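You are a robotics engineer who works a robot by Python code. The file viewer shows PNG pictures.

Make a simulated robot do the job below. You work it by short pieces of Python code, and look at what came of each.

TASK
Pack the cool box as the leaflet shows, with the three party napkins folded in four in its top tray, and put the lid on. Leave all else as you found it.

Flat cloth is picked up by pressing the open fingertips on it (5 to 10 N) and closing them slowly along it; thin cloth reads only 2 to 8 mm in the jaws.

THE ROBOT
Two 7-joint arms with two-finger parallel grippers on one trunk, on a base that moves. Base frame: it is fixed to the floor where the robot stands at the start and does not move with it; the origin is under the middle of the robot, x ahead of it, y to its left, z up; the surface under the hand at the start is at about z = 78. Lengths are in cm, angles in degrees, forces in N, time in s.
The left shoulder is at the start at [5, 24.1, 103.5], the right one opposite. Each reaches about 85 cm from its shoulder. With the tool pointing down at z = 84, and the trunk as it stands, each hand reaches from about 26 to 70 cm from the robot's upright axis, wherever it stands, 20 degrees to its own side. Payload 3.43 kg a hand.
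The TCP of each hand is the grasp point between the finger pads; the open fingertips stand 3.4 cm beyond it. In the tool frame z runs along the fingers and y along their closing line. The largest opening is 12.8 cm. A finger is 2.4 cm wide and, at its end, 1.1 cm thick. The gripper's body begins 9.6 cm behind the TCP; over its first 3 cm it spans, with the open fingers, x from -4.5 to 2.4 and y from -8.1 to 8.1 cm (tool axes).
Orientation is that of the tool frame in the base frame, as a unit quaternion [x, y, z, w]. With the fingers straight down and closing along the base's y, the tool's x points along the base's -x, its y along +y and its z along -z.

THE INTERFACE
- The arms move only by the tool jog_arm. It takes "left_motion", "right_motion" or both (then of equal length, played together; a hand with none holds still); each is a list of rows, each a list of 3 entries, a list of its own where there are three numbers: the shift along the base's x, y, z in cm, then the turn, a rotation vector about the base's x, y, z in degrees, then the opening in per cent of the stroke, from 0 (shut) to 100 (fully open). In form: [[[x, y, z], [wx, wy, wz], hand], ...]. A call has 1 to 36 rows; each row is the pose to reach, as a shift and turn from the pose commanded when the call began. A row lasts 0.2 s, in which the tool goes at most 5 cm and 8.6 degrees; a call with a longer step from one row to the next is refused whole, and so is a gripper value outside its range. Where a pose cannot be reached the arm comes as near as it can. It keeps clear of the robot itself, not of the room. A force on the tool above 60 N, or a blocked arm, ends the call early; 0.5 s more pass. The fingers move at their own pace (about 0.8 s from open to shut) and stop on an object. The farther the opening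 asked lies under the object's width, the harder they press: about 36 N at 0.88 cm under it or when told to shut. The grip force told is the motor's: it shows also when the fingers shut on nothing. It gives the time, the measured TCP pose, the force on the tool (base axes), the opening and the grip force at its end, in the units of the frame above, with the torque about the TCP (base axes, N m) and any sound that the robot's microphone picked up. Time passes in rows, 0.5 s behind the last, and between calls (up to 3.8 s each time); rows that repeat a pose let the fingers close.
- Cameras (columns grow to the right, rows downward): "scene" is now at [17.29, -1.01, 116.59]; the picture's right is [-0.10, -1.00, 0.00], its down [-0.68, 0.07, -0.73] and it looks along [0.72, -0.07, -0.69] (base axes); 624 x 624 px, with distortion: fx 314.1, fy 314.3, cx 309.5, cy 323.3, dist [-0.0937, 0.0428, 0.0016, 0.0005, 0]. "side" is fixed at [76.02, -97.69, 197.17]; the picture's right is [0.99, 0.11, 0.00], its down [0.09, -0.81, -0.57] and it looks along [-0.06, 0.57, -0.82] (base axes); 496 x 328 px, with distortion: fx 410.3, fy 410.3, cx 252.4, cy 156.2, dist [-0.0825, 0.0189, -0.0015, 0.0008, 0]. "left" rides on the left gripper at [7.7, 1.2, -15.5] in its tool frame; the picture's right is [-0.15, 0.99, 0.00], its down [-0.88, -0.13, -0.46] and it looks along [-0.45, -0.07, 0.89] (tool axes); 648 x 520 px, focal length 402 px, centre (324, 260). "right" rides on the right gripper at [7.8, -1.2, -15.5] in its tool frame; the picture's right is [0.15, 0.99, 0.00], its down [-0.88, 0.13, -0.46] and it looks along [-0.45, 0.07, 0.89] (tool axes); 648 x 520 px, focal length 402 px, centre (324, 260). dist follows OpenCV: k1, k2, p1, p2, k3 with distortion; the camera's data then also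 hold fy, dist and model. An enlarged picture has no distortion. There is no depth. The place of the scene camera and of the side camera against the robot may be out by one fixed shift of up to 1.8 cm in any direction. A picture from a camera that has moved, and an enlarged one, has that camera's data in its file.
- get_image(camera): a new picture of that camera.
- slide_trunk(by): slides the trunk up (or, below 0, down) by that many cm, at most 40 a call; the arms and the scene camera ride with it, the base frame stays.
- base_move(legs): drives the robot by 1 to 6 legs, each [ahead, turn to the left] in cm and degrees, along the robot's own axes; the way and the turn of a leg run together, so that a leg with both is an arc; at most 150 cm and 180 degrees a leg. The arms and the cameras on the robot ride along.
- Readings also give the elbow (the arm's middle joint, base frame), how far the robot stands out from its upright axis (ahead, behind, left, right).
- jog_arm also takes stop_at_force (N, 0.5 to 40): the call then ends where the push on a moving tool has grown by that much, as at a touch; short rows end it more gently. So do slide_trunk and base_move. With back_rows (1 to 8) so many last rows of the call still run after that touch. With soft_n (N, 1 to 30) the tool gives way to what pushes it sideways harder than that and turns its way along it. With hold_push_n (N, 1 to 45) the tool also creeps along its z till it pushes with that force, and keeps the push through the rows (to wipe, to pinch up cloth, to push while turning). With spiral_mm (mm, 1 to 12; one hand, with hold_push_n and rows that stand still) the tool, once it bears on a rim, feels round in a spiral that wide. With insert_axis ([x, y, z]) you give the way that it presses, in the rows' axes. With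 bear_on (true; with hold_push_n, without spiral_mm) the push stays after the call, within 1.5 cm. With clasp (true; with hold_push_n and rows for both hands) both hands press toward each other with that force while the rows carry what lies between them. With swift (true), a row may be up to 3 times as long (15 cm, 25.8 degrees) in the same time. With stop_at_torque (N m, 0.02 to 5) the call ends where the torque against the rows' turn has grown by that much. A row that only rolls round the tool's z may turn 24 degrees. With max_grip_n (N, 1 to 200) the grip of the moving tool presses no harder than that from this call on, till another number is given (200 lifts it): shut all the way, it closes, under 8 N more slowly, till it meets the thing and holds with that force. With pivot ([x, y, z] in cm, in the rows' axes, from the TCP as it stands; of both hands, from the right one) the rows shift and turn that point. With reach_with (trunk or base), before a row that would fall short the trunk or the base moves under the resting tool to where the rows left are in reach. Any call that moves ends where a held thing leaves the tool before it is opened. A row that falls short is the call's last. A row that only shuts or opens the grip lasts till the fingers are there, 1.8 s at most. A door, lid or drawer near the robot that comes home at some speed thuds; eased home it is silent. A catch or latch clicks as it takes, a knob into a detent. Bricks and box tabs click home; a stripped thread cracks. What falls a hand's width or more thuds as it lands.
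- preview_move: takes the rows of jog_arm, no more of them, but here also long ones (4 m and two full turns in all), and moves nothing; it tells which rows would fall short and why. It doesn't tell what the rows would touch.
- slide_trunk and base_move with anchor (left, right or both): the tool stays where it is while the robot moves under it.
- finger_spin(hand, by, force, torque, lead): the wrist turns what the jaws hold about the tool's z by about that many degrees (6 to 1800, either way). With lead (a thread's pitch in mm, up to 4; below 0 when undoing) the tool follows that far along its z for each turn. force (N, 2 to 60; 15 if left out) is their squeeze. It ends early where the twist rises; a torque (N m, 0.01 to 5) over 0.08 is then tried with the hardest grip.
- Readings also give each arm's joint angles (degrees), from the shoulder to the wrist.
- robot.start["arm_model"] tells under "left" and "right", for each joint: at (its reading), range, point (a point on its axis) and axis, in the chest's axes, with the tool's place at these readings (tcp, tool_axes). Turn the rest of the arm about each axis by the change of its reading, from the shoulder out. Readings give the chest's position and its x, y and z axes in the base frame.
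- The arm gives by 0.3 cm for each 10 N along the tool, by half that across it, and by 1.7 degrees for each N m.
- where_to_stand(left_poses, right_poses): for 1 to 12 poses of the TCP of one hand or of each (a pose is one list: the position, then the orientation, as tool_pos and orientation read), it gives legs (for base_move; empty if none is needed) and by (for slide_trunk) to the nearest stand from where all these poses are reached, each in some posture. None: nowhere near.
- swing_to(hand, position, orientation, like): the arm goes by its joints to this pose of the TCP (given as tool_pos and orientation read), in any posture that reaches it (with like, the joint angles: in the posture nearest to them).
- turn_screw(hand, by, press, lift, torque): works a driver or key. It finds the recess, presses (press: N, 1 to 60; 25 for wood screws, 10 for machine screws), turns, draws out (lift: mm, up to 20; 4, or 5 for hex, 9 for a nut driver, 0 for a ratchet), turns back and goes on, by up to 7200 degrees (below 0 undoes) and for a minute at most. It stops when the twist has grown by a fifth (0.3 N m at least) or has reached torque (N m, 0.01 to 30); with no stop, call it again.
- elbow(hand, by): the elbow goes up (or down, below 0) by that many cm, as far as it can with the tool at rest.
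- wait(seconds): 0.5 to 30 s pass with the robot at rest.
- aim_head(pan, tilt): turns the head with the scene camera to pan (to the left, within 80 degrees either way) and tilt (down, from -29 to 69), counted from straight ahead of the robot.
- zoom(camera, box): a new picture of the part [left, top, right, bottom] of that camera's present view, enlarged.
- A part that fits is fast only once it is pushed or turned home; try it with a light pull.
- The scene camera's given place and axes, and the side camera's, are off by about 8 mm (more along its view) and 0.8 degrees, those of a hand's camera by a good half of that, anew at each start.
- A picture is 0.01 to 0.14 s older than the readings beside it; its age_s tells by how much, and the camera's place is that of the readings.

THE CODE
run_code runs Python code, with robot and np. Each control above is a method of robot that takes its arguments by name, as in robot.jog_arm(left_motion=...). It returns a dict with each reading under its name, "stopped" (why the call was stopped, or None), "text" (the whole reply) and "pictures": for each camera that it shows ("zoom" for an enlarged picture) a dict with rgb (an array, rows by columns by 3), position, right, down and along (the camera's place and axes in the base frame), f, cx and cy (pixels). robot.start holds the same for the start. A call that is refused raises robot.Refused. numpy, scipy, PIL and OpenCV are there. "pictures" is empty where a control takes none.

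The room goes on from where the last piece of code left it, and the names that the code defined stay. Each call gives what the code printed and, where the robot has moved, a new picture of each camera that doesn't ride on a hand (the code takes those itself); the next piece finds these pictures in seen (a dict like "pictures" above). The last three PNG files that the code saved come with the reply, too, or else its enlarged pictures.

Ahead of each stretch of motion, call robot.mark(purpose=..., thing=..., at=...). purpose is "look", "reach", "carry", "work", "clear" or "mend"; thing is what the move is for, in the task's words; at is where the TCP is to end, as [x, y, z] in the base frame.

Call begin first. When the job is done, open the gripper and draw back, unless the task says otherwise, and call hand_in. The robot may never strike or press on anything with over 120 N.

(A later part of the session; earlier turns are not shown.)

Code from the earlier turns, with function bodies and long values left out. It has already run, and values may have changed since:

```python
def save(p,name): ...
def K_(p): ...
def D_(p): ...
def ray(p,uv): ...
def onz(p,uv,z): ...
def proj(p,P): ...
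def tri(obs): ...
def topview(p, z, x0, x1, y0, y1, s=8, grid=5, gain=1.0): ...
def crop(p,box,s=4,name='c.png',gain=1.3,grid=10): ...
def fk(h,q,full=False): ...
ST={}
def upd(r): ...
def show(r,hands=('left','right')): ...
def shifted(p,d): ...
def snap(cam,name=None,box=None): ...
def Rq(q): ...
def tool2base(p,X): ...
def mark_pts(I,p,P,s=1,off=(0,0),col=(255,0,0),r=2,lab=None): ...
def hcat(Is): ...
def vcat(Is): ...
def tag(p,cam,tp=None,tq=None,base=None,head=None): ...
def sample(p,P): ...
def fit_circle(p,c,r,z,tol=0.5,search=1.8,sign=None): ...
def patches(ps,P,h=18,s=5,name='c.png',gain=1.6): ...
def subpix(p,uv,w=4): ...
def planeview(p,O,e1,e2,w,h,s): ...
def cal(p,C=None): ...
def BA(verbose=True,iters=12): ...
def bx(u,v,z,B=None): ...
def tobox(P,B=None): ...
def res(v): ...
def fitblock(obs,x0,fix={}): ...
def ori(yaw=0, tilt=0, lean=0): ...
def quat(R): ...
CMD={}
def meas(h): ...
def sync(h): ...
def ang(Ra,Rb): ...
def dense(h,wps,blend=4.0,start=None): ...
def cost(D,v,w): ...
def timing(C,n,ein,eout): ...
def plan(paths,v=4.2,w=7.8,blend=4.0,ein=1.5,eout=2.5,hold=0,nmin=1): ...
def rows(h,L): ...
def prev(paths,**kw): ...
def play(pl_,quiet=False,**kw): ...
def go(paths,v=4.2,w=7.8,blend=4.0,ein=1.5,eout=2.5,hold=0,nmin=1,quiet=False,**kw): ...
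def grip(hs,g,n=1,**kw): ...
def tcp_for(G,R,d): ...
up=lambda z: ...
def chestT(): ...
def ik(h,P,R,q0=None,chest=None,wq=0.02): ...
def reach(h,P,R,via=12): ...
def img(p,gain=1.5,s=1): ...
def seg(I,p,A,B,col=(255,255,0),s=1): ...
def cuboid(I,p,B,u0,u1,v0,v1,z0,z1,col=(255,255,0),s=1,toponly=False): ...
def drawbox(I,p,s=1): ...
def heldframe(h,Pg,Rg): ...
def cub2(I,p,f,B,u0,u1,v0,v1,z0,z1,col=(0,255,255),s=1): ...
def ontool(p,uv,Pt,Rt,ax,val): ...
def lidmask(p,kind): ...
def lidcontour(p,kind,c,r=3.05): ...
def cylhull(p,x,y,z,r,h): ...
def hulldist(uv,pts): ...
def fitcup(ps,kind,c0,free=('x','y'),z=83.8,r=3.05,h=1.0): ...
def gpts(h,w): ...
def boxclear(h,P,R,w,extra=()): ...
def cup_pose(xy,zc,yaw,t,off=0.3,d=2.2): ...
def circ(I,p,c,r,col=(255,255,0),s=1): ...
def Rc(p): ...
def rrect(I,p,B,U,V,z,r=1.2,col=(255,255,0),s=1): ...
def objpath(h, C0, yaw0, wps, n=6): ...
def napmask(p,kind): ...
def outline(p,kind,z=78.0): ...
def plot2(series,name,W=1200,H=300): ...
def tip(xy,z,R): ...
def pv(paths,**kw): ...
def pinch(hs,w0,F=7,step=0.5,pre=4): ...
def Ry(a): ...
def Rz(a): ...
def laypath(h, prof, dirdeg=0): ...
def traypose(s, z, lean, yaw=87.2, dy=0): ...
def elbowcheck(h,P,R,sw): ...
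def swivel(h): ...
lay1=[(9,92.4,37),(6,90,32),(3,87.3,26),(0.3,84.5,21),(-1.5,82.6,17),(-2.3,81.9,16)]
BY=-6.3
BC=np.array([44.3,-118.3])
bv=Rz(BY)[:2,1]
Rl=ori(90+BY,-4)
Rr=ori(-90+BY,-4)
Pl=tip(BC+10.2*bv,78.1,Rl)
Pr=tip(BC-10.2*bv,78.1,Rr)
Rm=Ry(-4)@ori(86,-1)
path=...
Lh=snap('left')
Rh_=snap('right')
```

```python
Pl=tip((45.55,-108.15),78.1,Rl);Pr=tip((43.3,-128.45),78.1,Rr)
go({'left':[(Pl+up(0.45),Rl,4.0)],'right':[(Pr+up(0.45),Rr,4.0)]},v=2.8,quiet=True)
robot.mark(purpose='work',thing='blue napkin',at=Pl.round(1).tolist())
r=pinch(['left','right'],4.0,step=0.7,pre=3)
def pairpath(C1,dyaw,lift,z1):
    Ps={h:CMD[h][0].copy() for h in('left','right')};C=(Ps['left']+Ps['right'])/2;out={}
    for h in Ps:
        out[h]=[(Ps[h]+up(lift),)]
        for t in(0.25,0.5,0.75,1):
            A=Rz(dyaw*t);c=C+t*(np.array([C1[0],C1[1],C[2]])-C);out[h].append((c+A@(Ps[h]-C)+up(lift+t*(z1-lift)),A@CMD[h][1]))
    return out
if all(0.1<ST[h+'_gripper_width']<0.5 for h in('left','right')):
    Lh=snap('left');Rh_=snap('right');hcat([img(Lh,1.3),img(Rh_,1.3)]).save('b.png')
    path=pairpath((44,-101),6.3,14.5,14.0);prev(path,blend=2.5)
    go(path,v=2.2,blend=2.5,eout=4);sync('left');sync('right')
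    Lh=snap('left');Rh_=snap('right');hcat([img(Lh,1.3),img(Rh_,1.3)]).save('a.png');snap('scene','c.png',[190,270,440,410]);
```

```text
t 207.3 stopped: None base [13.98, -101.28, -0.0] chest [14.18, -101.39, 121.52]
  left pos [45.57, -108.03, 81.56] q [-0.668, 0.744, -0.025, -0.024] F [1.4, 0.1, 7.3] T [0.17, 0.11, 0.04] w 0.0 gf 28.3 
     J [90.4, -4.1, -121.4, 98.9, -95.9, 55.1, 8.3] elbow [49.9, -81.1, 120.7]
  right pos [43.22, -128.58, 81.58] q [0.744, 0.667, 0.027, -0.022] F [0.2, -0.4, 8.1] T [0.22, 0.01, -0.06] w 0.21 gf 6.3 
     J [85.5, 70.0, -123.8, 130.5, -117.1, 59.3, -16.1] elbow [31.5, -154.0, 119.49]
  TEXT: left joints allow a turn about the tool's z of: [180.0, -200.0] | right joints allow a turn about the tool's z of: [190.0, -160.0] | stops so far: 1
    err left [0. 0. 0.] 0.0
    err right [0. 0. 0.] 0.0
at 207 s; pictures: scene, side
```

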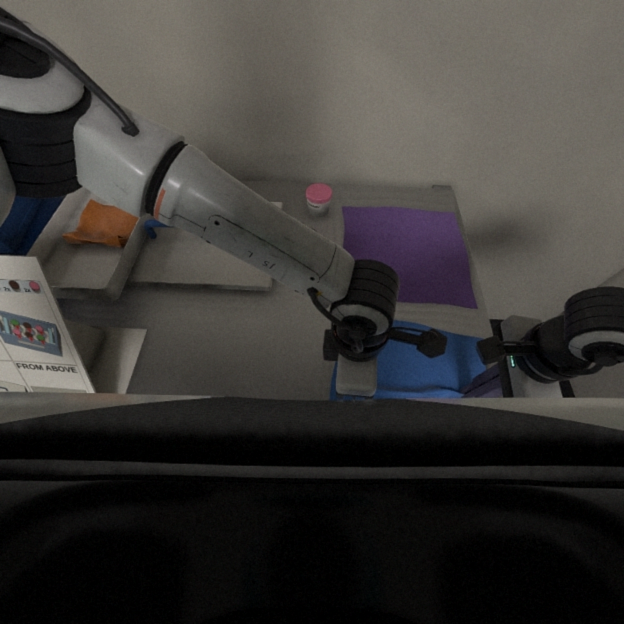

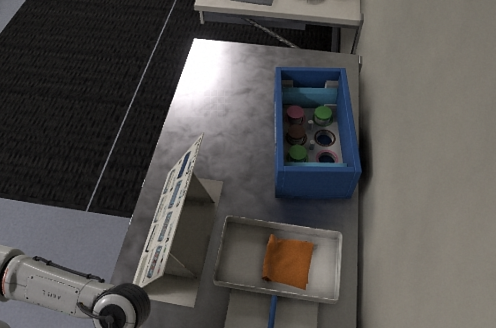

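```python
Lh=snap('left');Rh_=snap('right');hcat([img(Lh,1.5),img(Rh_,1.5)]).save('a.png')
hcat([img(snap('left',None,[250,120,410,280]),1.8),img(snap('right',None,[255,120,415,280]),1.8)]).save('b.png')
print(r['text'])
```

```text
t: 207.3
left_tool_pos: [45.57, -108.03, 81.56]
left_orientation: [-0.668, 0.744, -0.025, -0.024]
left_force: [1.4, 0.1, 7.3]
left_mean force: [1.36, -0.29, 5.96]
left_torque: [0.17, 0.11, 0.04]
left_gripper_width: 0.0
left_grip_force: 28.3
left_joint angles: [90.4, -4.1, -121.4, 98.9, -95.9, 55.1, 8.3]
left_elbow: [49.9, -81.1, 120.7]
right_tool_pos: [43.22, -128.58, 81.58]
right_orientation: [0.744, 0.667, 0.027, -0.022]
right_force: [0.2, -0.4, 8.1]
right_mean force: [-0.01, -0.17, 6.46]
right_torque: [0.22, 0.01, -0.06]
right_gripper_width: 0.21
right_grip_force: 6.3
right_joint angles: [85.5, 70.0, -123.8, 130.5, -117.1, 59.3, -16.1]
right_elbow: [31.5, -154.0, 119.49]
left joints allow a turn about the tool's z of: [180.0, -200.0]
right joints allow a turn about the tool's z of: [190.0, -160.0]
trunk travel left (down, up): [-38.7, 1.4]
robot x, y, heading: [13.98, -101.28, -0.0]
stands out: [41.0, 28.0, 30.0, 59.0]
chest position: [14.18, -101.39, 121.52]
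chest axes: [[1.0, 0.0053, 0.0007], [-0.0053, 1.0, -0.0005], [-0.0007, 0.0005, 1.0]]
head pan, tilt: [0.1, 62.0]
stops so far: 1
at 207 s; pictures: a.png, b.png
```

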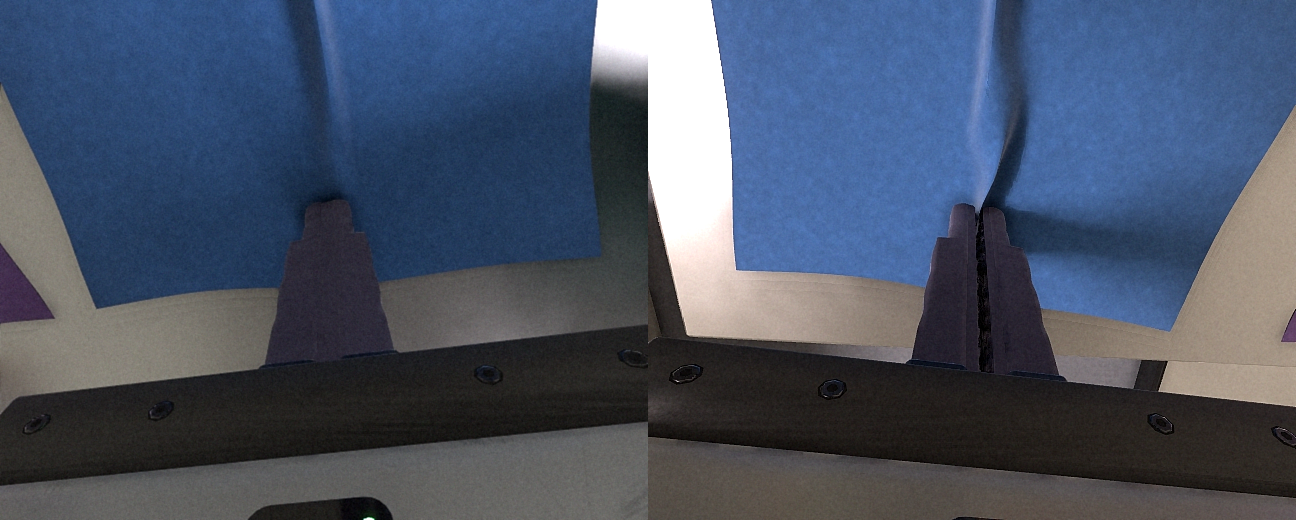

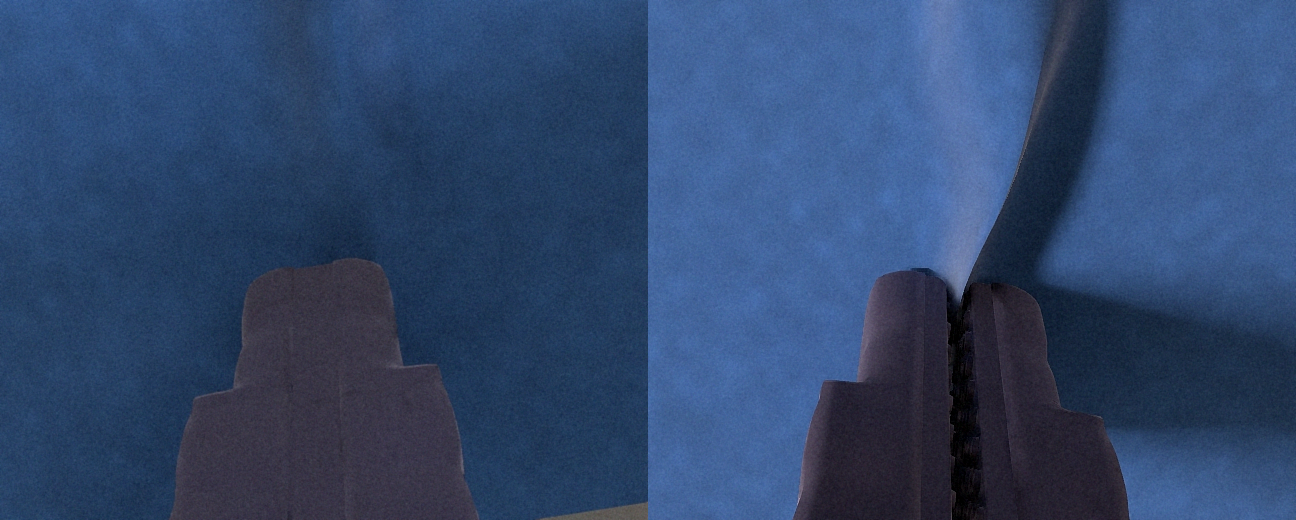

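```python
robot.mark(purpose='mend',thing='blue napkin',at=Pl.round(1).tolist())
PL0=CMD['left'][0].copy()
play({'left':[[PL0+up(1.0),Rl,0],[PL0+up(2.0),Rl,0],[PL0+up(2.0),Rl,4.0],[PL0+up(2.0),Rl,4.0],[PL0+up(1.2),Rl,4.0],[PL0+up(0.7),Rl,4.0]]})
Lh0=snap('left')
r=pinch(['left'],4.0,F=9,step=0.45,pre=5)
show(r,('right',))
Lh=snap('left');Rh_=snap('right');hcat([img(Lh0,1.5),img(Lh,1.5),img(Rh_,1.5)]).save('a.png')
```

```text
t 209.2 stopped: None base [13.98, -101.28, -0.0] chest [14.21, -101.4, 121.52]
  left pos [45.65, -107.99, 82.05] q [-0.665, 0.746, -0.024, -0.027] F [-1.5, 1.6, 1.7] T [-0.35, -0.35, 0.17] w 3.99 gf 0.0 
     J [90.7, -3.5, -120.6, 99.2, -95.2, 55.5, 7.3] elbow [50.0, -80.8, 120.9]
  TEXT: left joints allow a turn about the tool's z of: [180.0, -210.0] | stops so far: 1
    err left [ 0.08  0.04 -0.21] 0.31
t 218.6 stopped: None base [13.98, -101.28, -0.0] chest [14.17, -101.39, 121.52]
  left pos [45.56, -108.1, 81.56] q [-0.665, 0.746, -0.025, -0.025] F [-0.1, 0.6, 7.1] T [-0.16, -0.25, 0.08] w 0.18 gf 36.7 
     J [90.1, -4.1, -121.0, 98.6, -95.8, 55.4, 7.6] elbow [49.9, -81.1, 120.5]
  TEXT: left joints allow a turn about the tool's z of: [180.0, -210.0] | stops so far: 1
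    err left [0. 0. 0.] 0.0
t 218.6 stopped: None base [13.98, -101.28, -0.0] chest [14.17, -101.39, 121.52]
  right pos [43.22, -128.58, 81.58] q [0.744, 0.667, 0.027, -0.022] F [0.1, -0.1, 8.2] T [0.23, 0.03, -0.06] w 0.21 gf 6.4 
     J [85.5, 70.0, -123.8, 130.5, -117.1, 59.3, -16.1] elbow [31.6, -154.0, 119.5]
  TEXT: left joints allow a turn about the tool's z of: [180.0, -210.0] | stops so far: 1
at 219 s; pictures: scene, side, a.png
```

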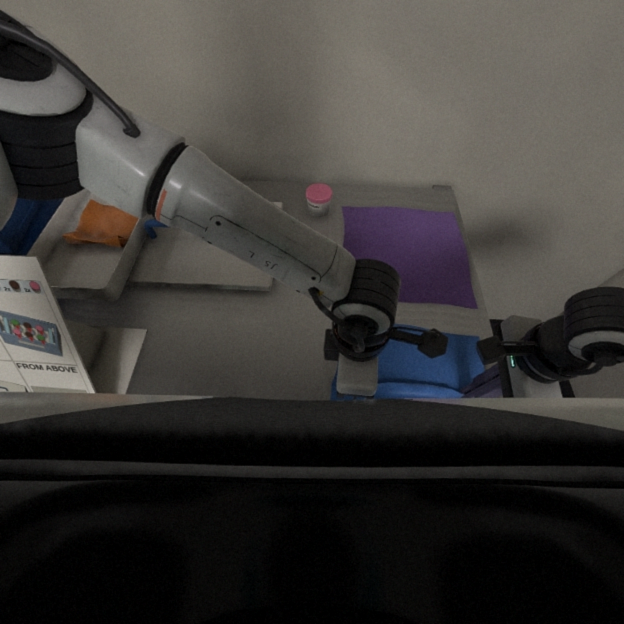

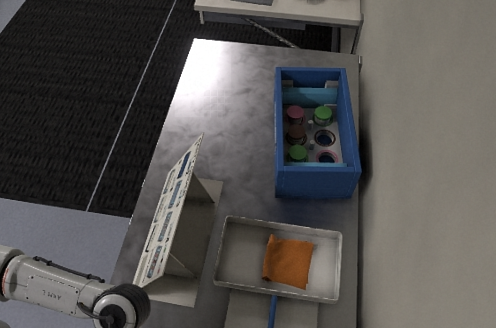

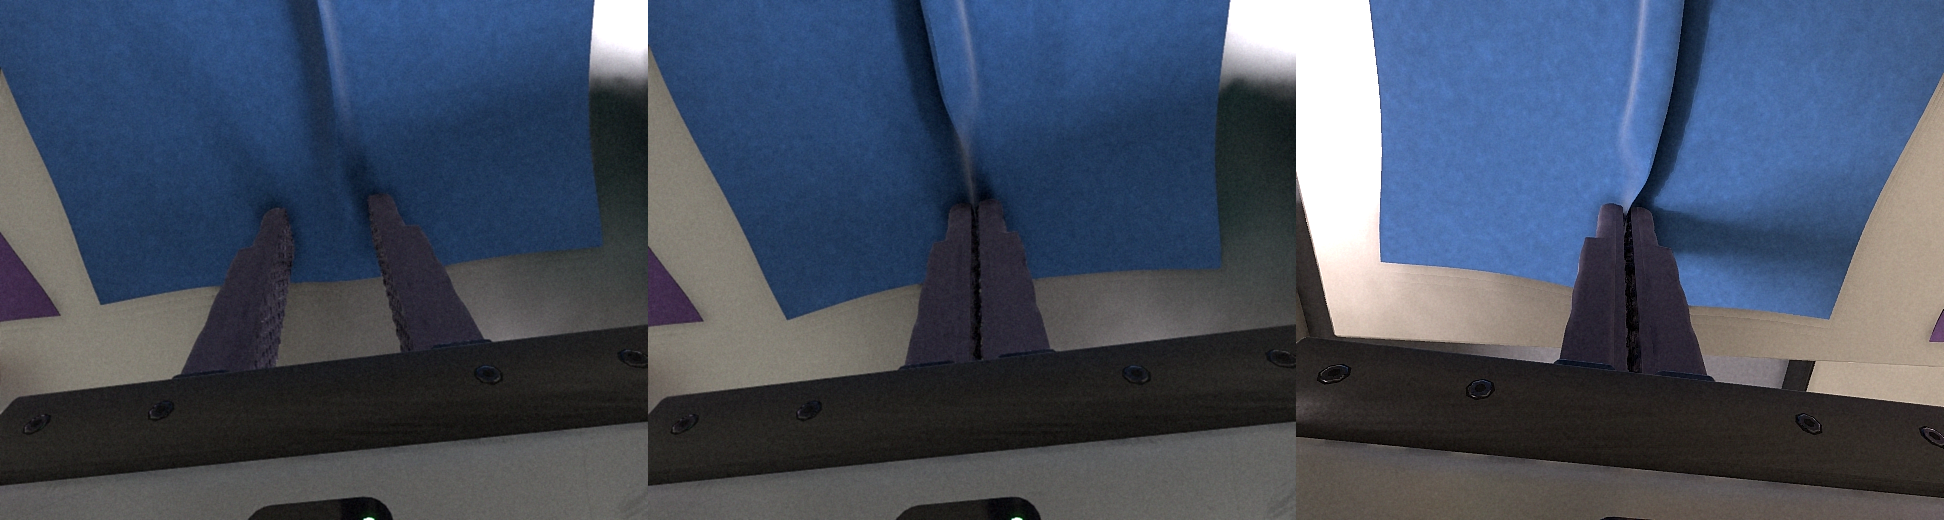

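```python
for p,h,uvs in((Lh,'left',[(139,319),(573,268)]),(Rh_,'right',[(533,319),(85,262)])):
    P,R=meas(h);T=P+3.4*R[:,2];print(h,[((onz(cal(p),uv,78.05)-T)@Rz(BY))[:2].round(1) for uv in uvs])
path=pairpath((44,-101),6.3,14.5,14.0);prev(path,blend=2.5)
robot.mark(purpose='work',thing='blue napkin',at=path['left'][-1][0].round(1).tolist())
go(path,v=2.2,blend=2.5,eout=4);sync('left');sync('right')
Lh=snap('left');Rh_=snap('right');hcat([img(Lh,1.3),img(Rh_,1.3)]).save('a.png');snap('scene','c.png',[190,270,440,410]);
```

```text
left [array([11.5,  3.9]), array([-12.4,   4.3])]
right [array([12.4, -3.7]), array([-12.3,  -3.5])]
9 rows: every row is in reach
t 222.5 stopped: None base [13.98, -101.28, -0.0] chest [14.24, -101.46, 121.61]
  left pos [44.1, -90.58, 95.26] q [-0.704, 0.709, -0.027, -0.025] F [0.4, -2.2, -1.5] T [0.39, -0.19, -0.11] w 0.18 gf 36.3 
     J [110.1, 35.0, -116.5, 133.8, -88.4, 64.1, 4.2] elbow [44.2, -60.9, 129.8]
  right pos [44.04, -111.41, 95.28] q [0.708, 0.705, 0.024, -0.026] F [-0.1, -0.6, 0.0] T [0.1, -0.01, -0.08] w 0.21 gf 6.3 
     J [99.0, 36.9, -105.3, 133.4, -91.8, 73.9, 6.3] elbow [45.2, -142.5, 125.1]
  TEXT: left joints allow a turn about the tool's z of: [170.0, -180.0] | right joints allow a turn about the tool's z of: [160.0, -170.0] | stops so far: 1
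    err left [ 0.06  0.11 -0.3 ] 0.22
    err right [ 0.08 -0.1  -0.3 ] 0.46
at 223 s; pictures: scene, side, a.png, c.png
```

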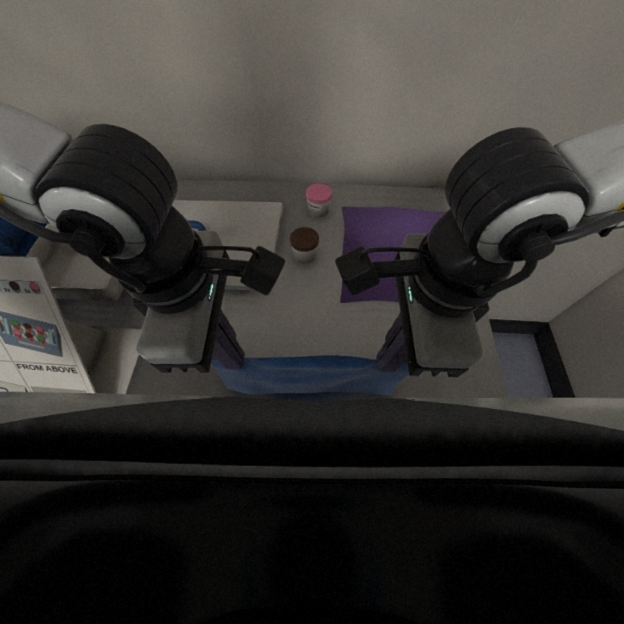

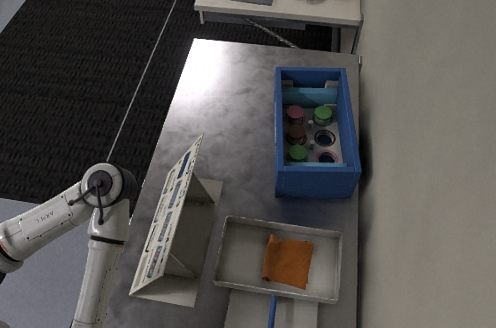

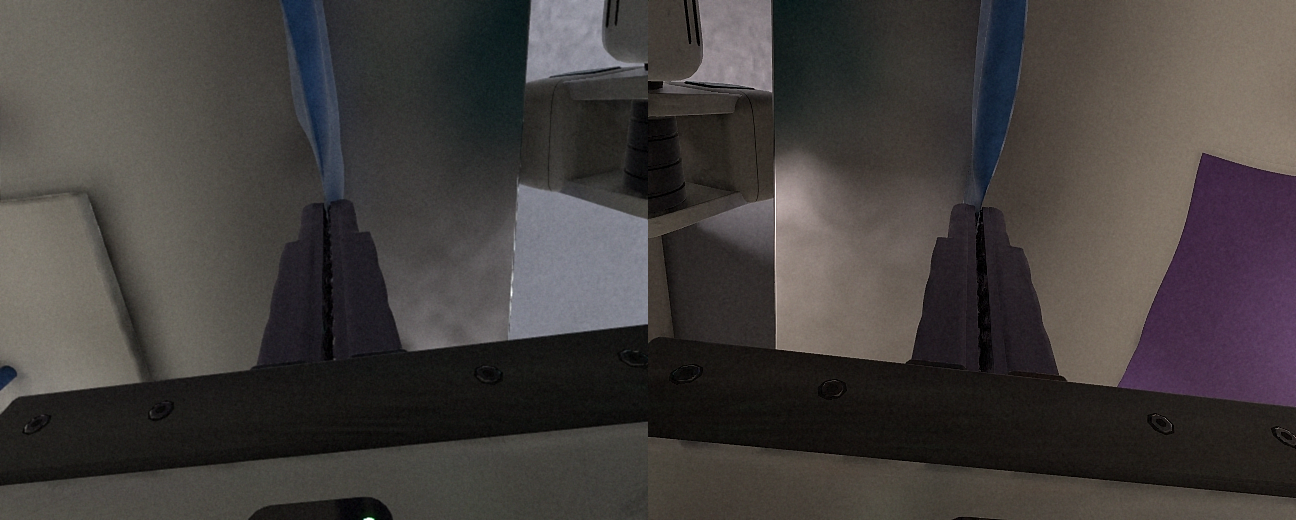

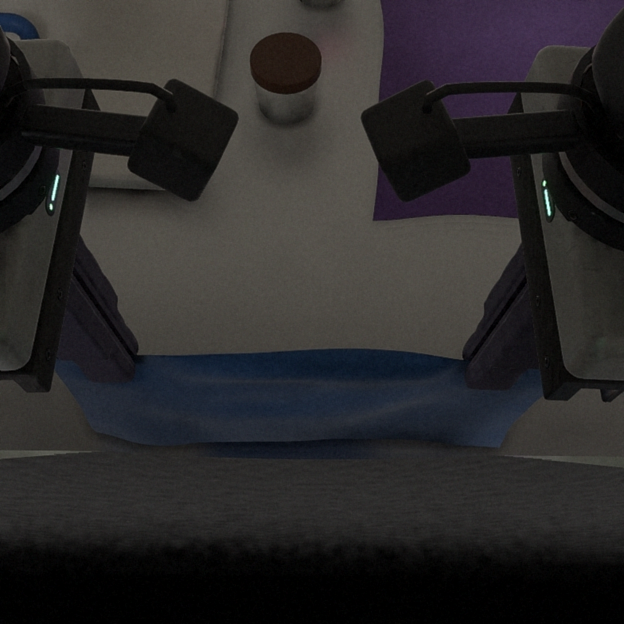

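```python
prof=[(1.2,89.6,1),(4.7,86.6,5),(8.5,83.3,11),(12.3,80.3,17),(14.2,78.95,20)]
LP={h:laypath(h,prof) for h in('left','right')}
prev(LP)
robot.mark(purpose='work',thing='blue napkin',at=LP['left'][-1][0].round(1).tolist())
go(LP,v=1.3,w=3,blend=2)
snap('scene','c.png',[200,270,420,410])
robot.mark(purpose='clear',thing='blue napkin',at=[60,-92,90])
grip(['left','right'],2.2,quiet=True)
PL0,PR0=CMD['left'][0].copy(),CMD['right'][0].copy()
path={'left':[(PL0+[2,0,5],None,2.4),([56,-96,95],ori(45,0),5),([52.8,-101,92],ori(0,0),5)],'right':[(PR0+[2,-1,5],None,2.4),([58,-126,96],ori(-95,-3),4),([55,-131,100],ori(-95,0),4)]}
prev(path,blend=2);go(path,blend=2)
Lh=snap('left');Zs=snap('scene','b.png',[200,270,420,410])
topview(cal(Lh),78.2,40,66,-120,-82,s=24,grid=1,gain=1.6).save('a.png')
```

```text
7 rows: every row is in reach
t 226.9 stopped: None base [13.98, -101.28, -0.0] chest [14.23, -101.45, 121.58]
  left pos [59.42, -90.64, 82.13] q [0.7, -0.692, -0.096, 0.146] F [-0.8, 0.2, 1.1] T [-0.03, -0.23, -0.04] w 0.18 gf 35.7 
     J [83.6, 18.1, -113.8, 68.9, -67.7, 74.0, -45.2] elbow [48.8, -69.3, 117.4]
  right pos [59.28, -111.35, 82.2] q [0.7, 0.693, -0.098, -0.144] F [0.6, -0.8, -0.7] T [0.08, 0.19, -0.07] w 0.21 gf 6.3 
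     J [79.5, 19.2, -106.1, 69.4, -74.4, 78.1, -42.4] elbow [48.7, -133.8, 115.6]
  TEXT: left joints allow a turn about the tool's z of: [130.0, -230.0] | right joints allow a turn about the tool's z of: [230.0, -130.0] | stops so far: 1
    err left [-0.04 -0.06 -0.01] 0.38
    err right [-0.12  0.06  0.07] 0.63
15 rows: every row is in reach
t 231.1 stopped: None base [13.98, -101.28, -0.0] chest [14.24, -101.43, 121.48]
  left pos [52.77, -100.99, 91.97] q [-0.002, 1.0, 0.001, 0.0] F [2.2, 1.6, -0.1] T [-0.29, 0.35, 0.02] w 4.98 gf 0.0 
     J [98.2, 11.6, -109.5, 101.7, -85.5, 71.1, -92.2] elbow [49.6, -72.7, 125.2]
  right pos [54.97, -131.0, 100.0] q [0.735, 0.678, 0.001, 0.003] F [-0.6, 0.6, -0.2] T [-0.08, -0.12, -0.1] w 4.02 gf 0.0 
     J [107.2, 64.5, -106.4, 115.5, -84.1, 86.1, -35.3] elbow [34.1, -152.6, 125.4]
  TEXT: left joints allow a turn about the tool's z of: [80.0, -290.0] | right joints allow a turn about the tool's z of: [200.0, -130.0] | stops so far: 1
    err left [-0.03  0.01 -0.03] 0.26
    err right [-0.03  0.    0.  ] 0.53
at 231 s; pictures: scene, side, c.png, b.png, a.png
```

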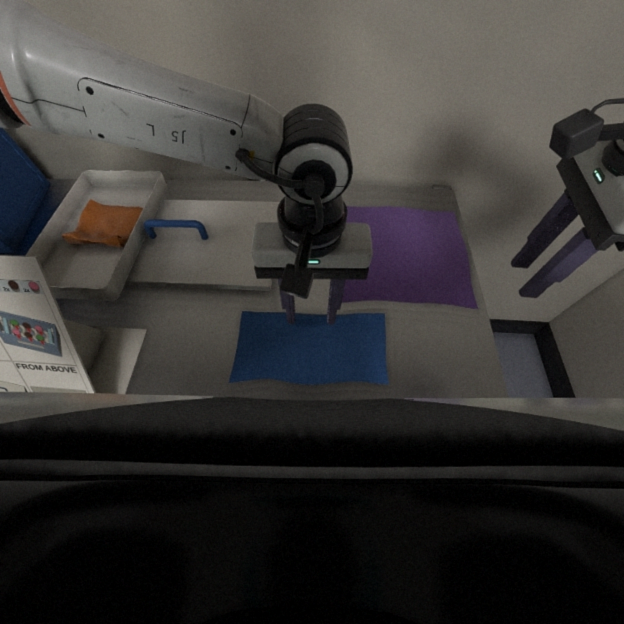

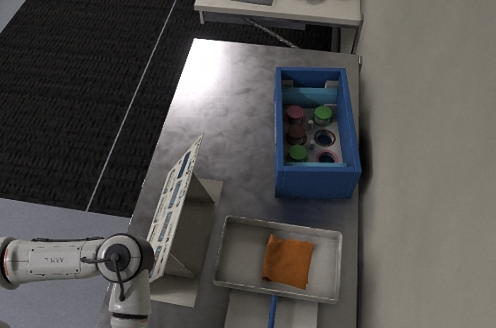

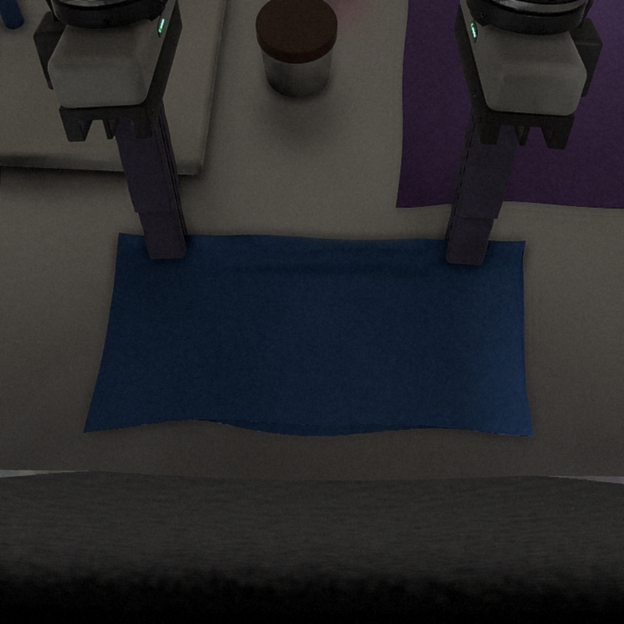

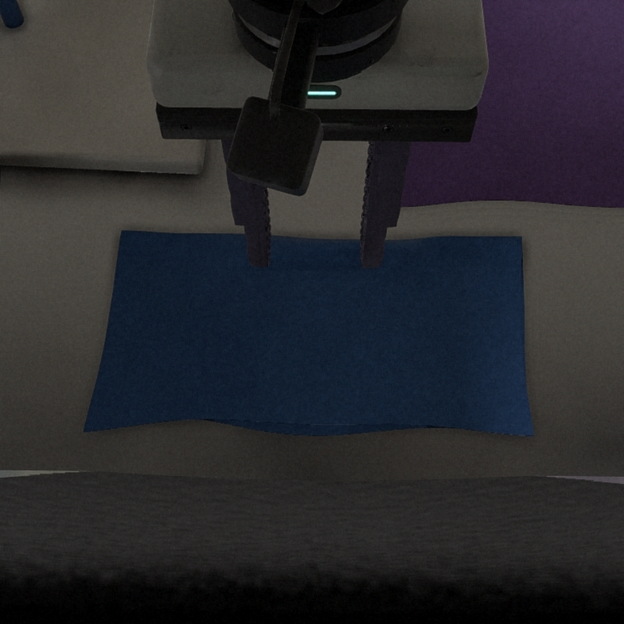

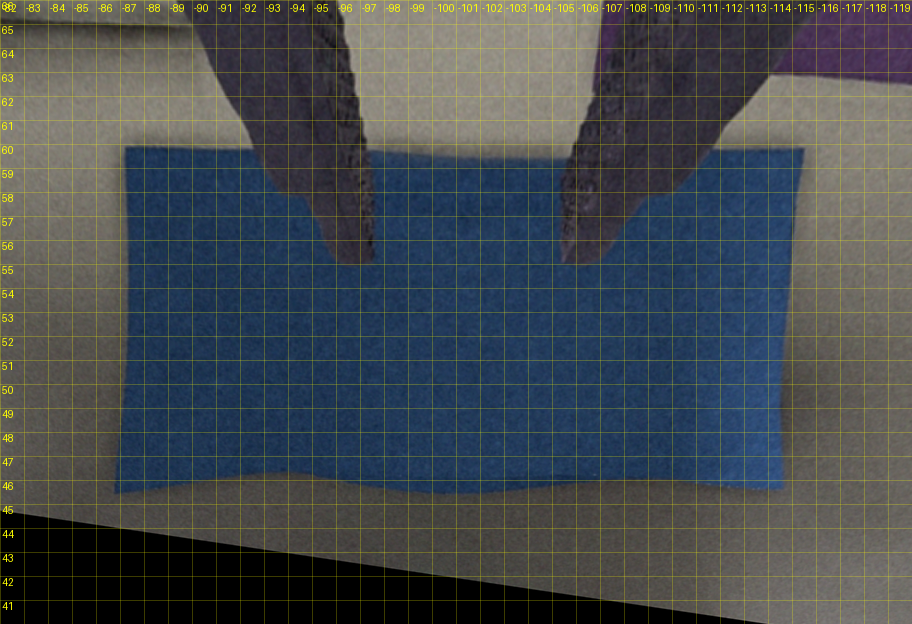

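```python
R2f=ori(-2,0);P2=tip((52.8,-101.05),78.2,R2f)
robot.mark(purpose='work',thing='blue napkin',at=P2.round(1).tolist())
go({'left':[(P2+up(0.45),R2f,5.0)]},v=2.8,quiet=True)
r=pinch(['left'],5.0,F=8.5,step=0.53,pre=4)
Lh=snap('left','a.png')
if 0.22<ST['left_gripper_width']<0.6:
    robot.mark(purpose='carry',thing='blue napkin',at=[80,-54,97])
    PL0=CMD['left'][0].copy()
    go({'left':[(PL0+[0,0,14],),(PL0+[1,4,20],)]},v=2.0)
    sync('left')
    Lh=snap('left','b.png');Zs=snap('scene','c.png',[180,230,400,400])
```

```text
t 241.9 stopped: None base [13.98, -101.28, -0.0] chest [14.18, -101.44, 121.06]
  left pos [52.82, -101.17, 81.54] q [0.017, 1.0, 0.0, 0.0] F [0.5, 0.0, 8.3] T [0.08, 0.23, 0.0] w 0.27 gf 16.3 
     J [88.2, 7.7, -117.6, 94.6, -94.4, 62.4, -93.8] elbow [50.0, -74.7, 119.1]
  TEXT: left joints allow a turn about the tool's z of: [70.0, -270.0] | stops so far: 1
    err left [0. 0. 0.] 0.0
t 244.8 stopped: None base [13.98, -101.28, -0.0] chest [14.24, -101.43, 121.06]
  left pos [53.75, -97.11, 101.15] q [0.016, 1.0, 0.0, 0.0] F [1.4, -1.4, -4.1] T [0.17, 0.17, -0.21] w 0.27 gf 16.8 
     J [107.7, 20.5, -102.9, 105.6, -75.5, 79.6, -100.2] elbow [47.5, -68.1, 129.7]
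  TEXT: left joints allow a turn about the tool's z of: [70.0, -300.0] | stops so far: 1
    err left [-0.07  0.06 -0.39] 0.11
at 245 s; pictures: scene, side, a.png, b.png, c.png
```

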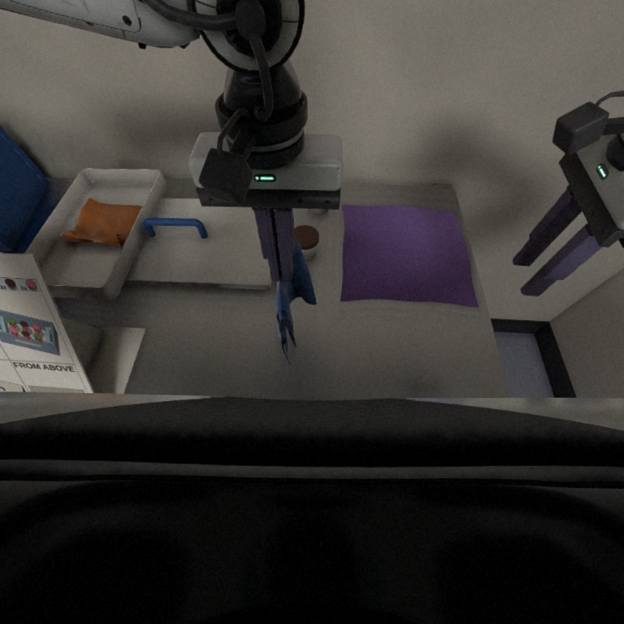

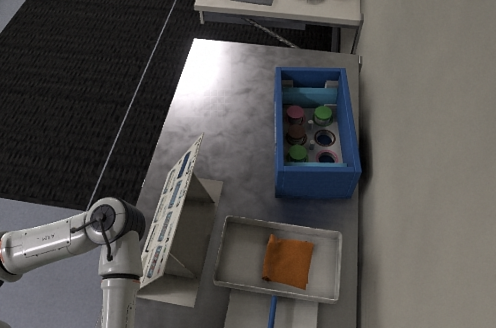

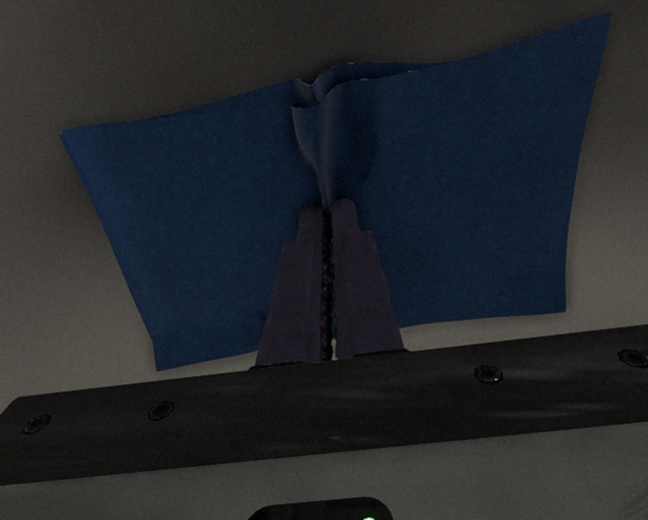

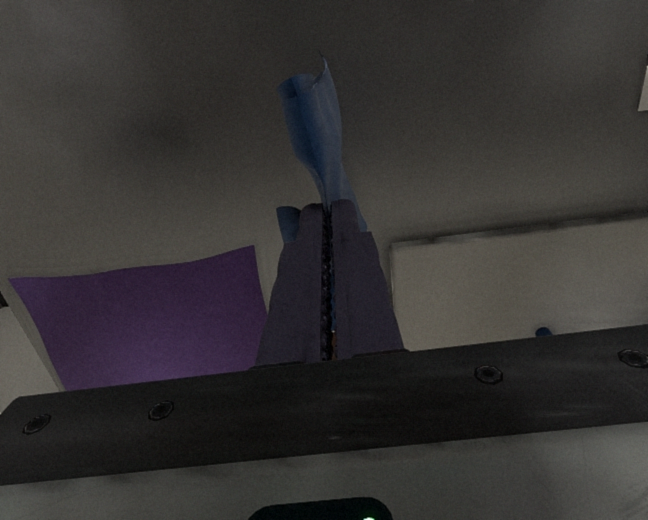

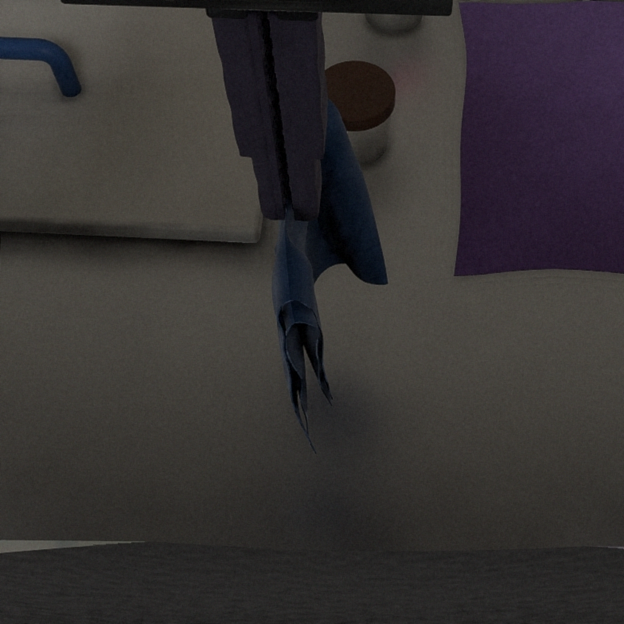

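```python
Rm=Ry(-10)@ori(42,0)
carry=[(tip((66,-77),100.5,Rm),Rm),traypose(3.5,100,26,dy=0.6),traypose(6,94.6,29,dy=0.6)]
lay2=[(4,92.7,26),(1,90.3,21),(-2,87.6,16),(-4.7,84.9,11),(-6.6,83.0,8),(-7.5,82.3,7)]
for s,z,l in lay2: print(s,*elbowcheck('left',*traypose(s,z,l),12))
prev({'left':carry+[traypose(*a,dy=0.6) for a in lay2]})
go({'left':carry},v=3.0,w=6,eout=4)
print('swivel',swivel('left'))
Lh=snap('left','a.png');Zs=snap('scene','b.png',[20,110,200,310]);snap('side','c.png',[200,190,380,320]);
```

```text
4 d 56.9 fore 15.2 upper 20.5 hand 21.8
1 d 56.3 fore 14.1 upper 20.5 hand 20.1
-2 d 55.8 fore 12.5 upper 20.1 hand 18.4
-4.7 d 55.8 fore 10.8 upper 19.4 hand 17.1
-6.6 d 55.7 fore 9.5 upper 19.0 hand 16.2
-7.5 d 55.5 fore 8.9 upper 19.1 hand 15.6
19 rows: every row is in reach
t 251.3 stopped: None base [13.98, -101.28, -0.0] chest [14.25, -101.44, 121.07]
  left pos [82.69, -53.04, 97.52] q [-0.668, 0.702, -0.18, 0.172] F [-0.3, -1.5, -0.3] T [0.11, -0.2, 0.28] w 0.27 gf 16.4 
     J [93.1, 46.6, -105.1, 45.1, -76.0, 53.8, -96.9] elbow [41.7, -56.0, 121.8]
  TEXT: left joints allow a turn about the tool's z of: [70.0, -280.0] | stops so far: 1
    err left [ 0.06  0.02 -0.05] 0.19
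swivel 12.9
at 252 s; pictures: scene, side, a.png, b.png, c.png
```

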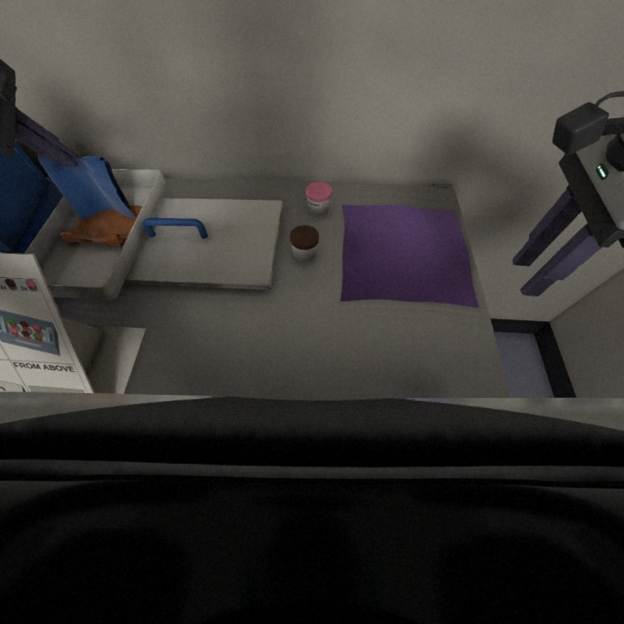

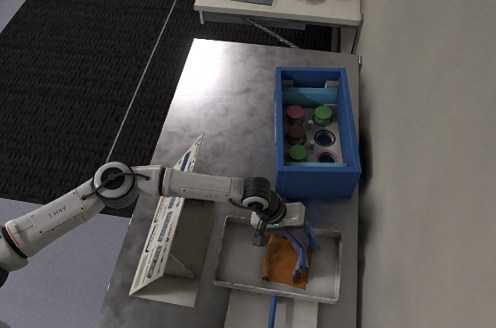

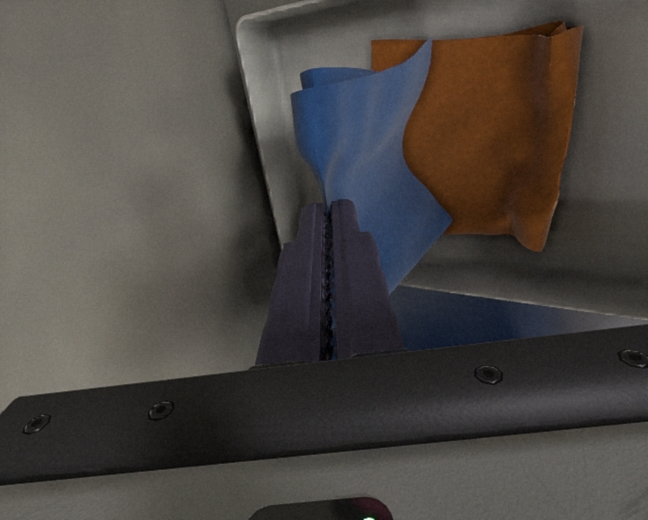

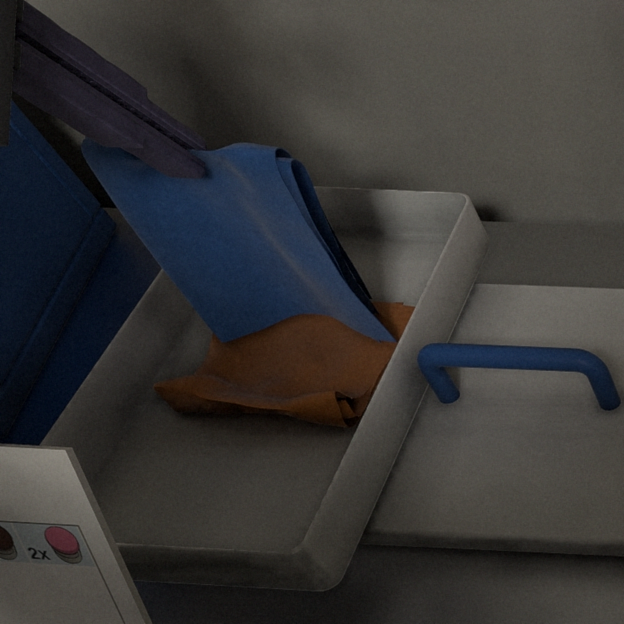

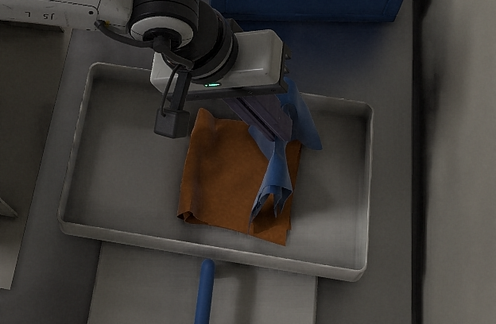

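```python
print(tri([(cal(Zs),(396,343)),(cal(Lh),(431,40))]),tri([(cal(Zs),(222,342)),(cal(Lh),(452,222))]),tri([(cal(Zs),(305,315)),(cal(Lh),(403,145))]))
print('orange',tri([(cal(Zs),(155,387)),(cal(Lh),(538,250))]),tri([(cal(Zs),(350,401)),(cal(Lh),(582,27))]))
```

```text
(array([ 82.23, -60.55,  81.14]), [0.02, 0.02]) (array([ 81.5 , -47.98,  81.68]), [0.02, 0.02]) (array([ 84.23, -53.94,  82.19]), [0.4, 0.4])
orange (array([ 75.51, -46.53,  83.07]), [0.03, 0.03]) (array([ 74.22, -60.  ,  82.9 ]), [0.55, 0.55])
at 252 s; pictures: none, as the robot has not moved
```

```python
lay2=[(2.5,93.9,25),(-0.3,91.6,20),(-3.2,88.6,15),(-5.8,85.6,10),(-7.6,83.3,7),(-8.5,82.4,6)]
path={'left':[traypose(*a,dy=0.7) for a in lay2]}
print(elbowcheck('left',*path['left'][-1],12))
robot.mark(purpose='work',thing='blue napkin',at=path['left'][-1][0].round(1).tolist())
go(path,v=1.3,w=3,blend=1.5)
snap('left','a.png')
robot.mark(purpose='clear',thing='blue napkin',at=(CMD['left'][0]+up(10)).round(1).tolist())
grip('left',3.0,quiet=True)
Lh=snap('left','b.png');snap('side','c.png',[205,210,345,305]);
```

```text
('d 55.3', 'fore', np.float64(8.9), 'upper', np.float64(19.5), 'hand', np.float64(15.0))
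t 255.2 stopped: None base [13.98, -101.28, -0.0] chest [14.23, -101.44, 121.06]
  left pos [69.45, -52.32, 85.73] q [-0.688, 0.724, -0.037, 0.036] F [1.8, 1.0, 1.3] T [-0.15, 0.22, 0.01] w 0.27 gf 15.5 
     J [88.5, 53.4, -113.8, 57.7, -76.7, 62.7, -91.3] elbow [38.9, -53.4, 119.7]
  TEXT: left joints allow a turn about the tool's z of: [80.0, -270.0] | stops so far: 1
    err left [ 0.01 -0.   -0.05] 0.16
at 256 s; pictures: scene, side, a.png, b.png, c.png
```

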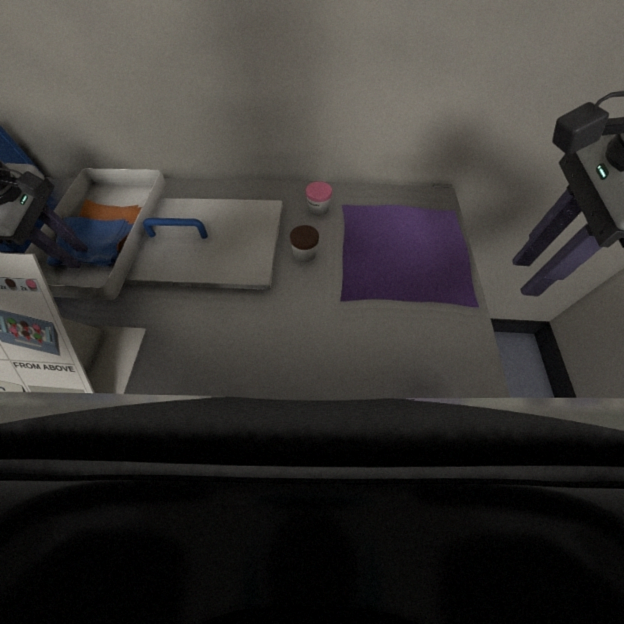

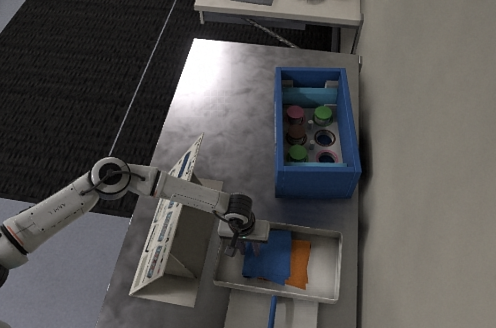

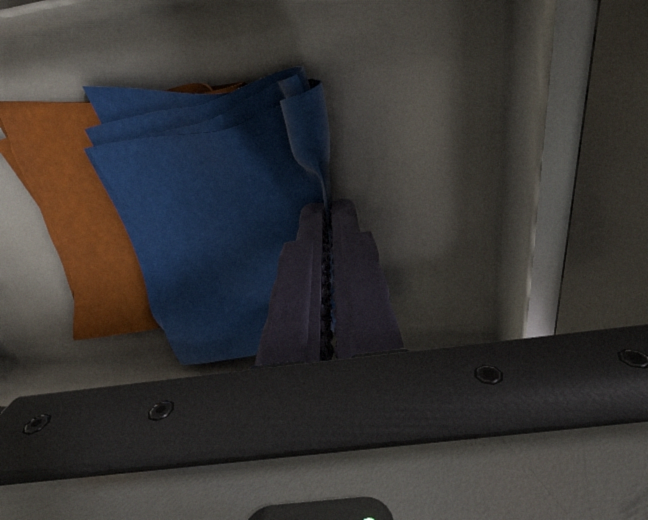

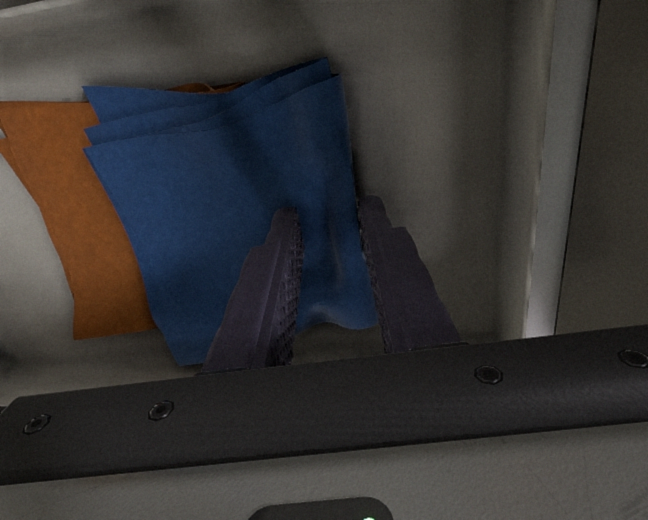

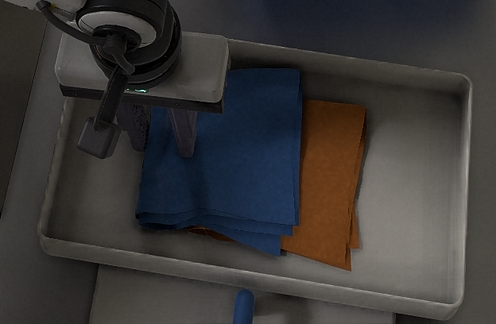

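```python
Rd=ori(-92,0);Pd=tip((66.8,-120.8),78.1,Rd)
Rm=ori(86,-2)
path={'left':[traypose(-10,83.4,3,dy=0.7)+(3.2,),traypose(-10,93,2,dy=-1)+(4,),(tip((60,-80),98,Rm),Rm,4),(tip((55,-92),96,Rm),Rm,4)],'right':[(Pd+up(12),Rd,4.0),(Pd+up(0.45),)]}
prev(path,blend=2.5)
robot.mark(purpose='reach',thing='purple napkin',at=Pd.round(1).tolist())
go(path,blend=2.5,ein=3,eout=3)
ZTs=snap('side','c.png',[205,210,345,305])
topview(cal(ZTs),81.6,58,98,-66,-41,s=28,grid=1,gain=1.8).save('a.png')
```

```text
14 rows: every row is in reach
t 259.6 stopped: None base [13.98, -101.28, -0.0] chest [14.24, -101.44, 121.04]
  left pos [54.97, -91.87, 99.38] q [-0.683, 0.731, -0.011, -0.012] F [1.4, 1.3, -1.5] T [-0.15, 0.37, 0.04] w 3.99 gf 0.0 
     J [108.5, 30.1, -108.0, 109.4, -76.7, 75.3, -19.1] elbow [45.6, -63.3, 129.3]
  right pos [66.8, -120.77, 81.96] q [0.716, 0.698, -0.003, 0.001] F [0.3, 1.2, -0.2] T [-0.2, -0.07, -0.1] w 4.02 gf 0.0 
     J [83.8, 30.9, -109.5, 77.2, -90.4, 67.0, -40.8] elbow [46.8, -139.7, 117.4]
  TEXT: left joints allow a turn about the tool's z of: [150.0, -210.0] | right joints allow a turn about the tool's z of: [210.0, -130.0] | stops so far: 1
    err left [-0.04  0.01 -0.02] 0.18
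    err right [0.   0.03 0.01] 0.65
at 260 s; pictures: scene, side, c.png, a.png
```

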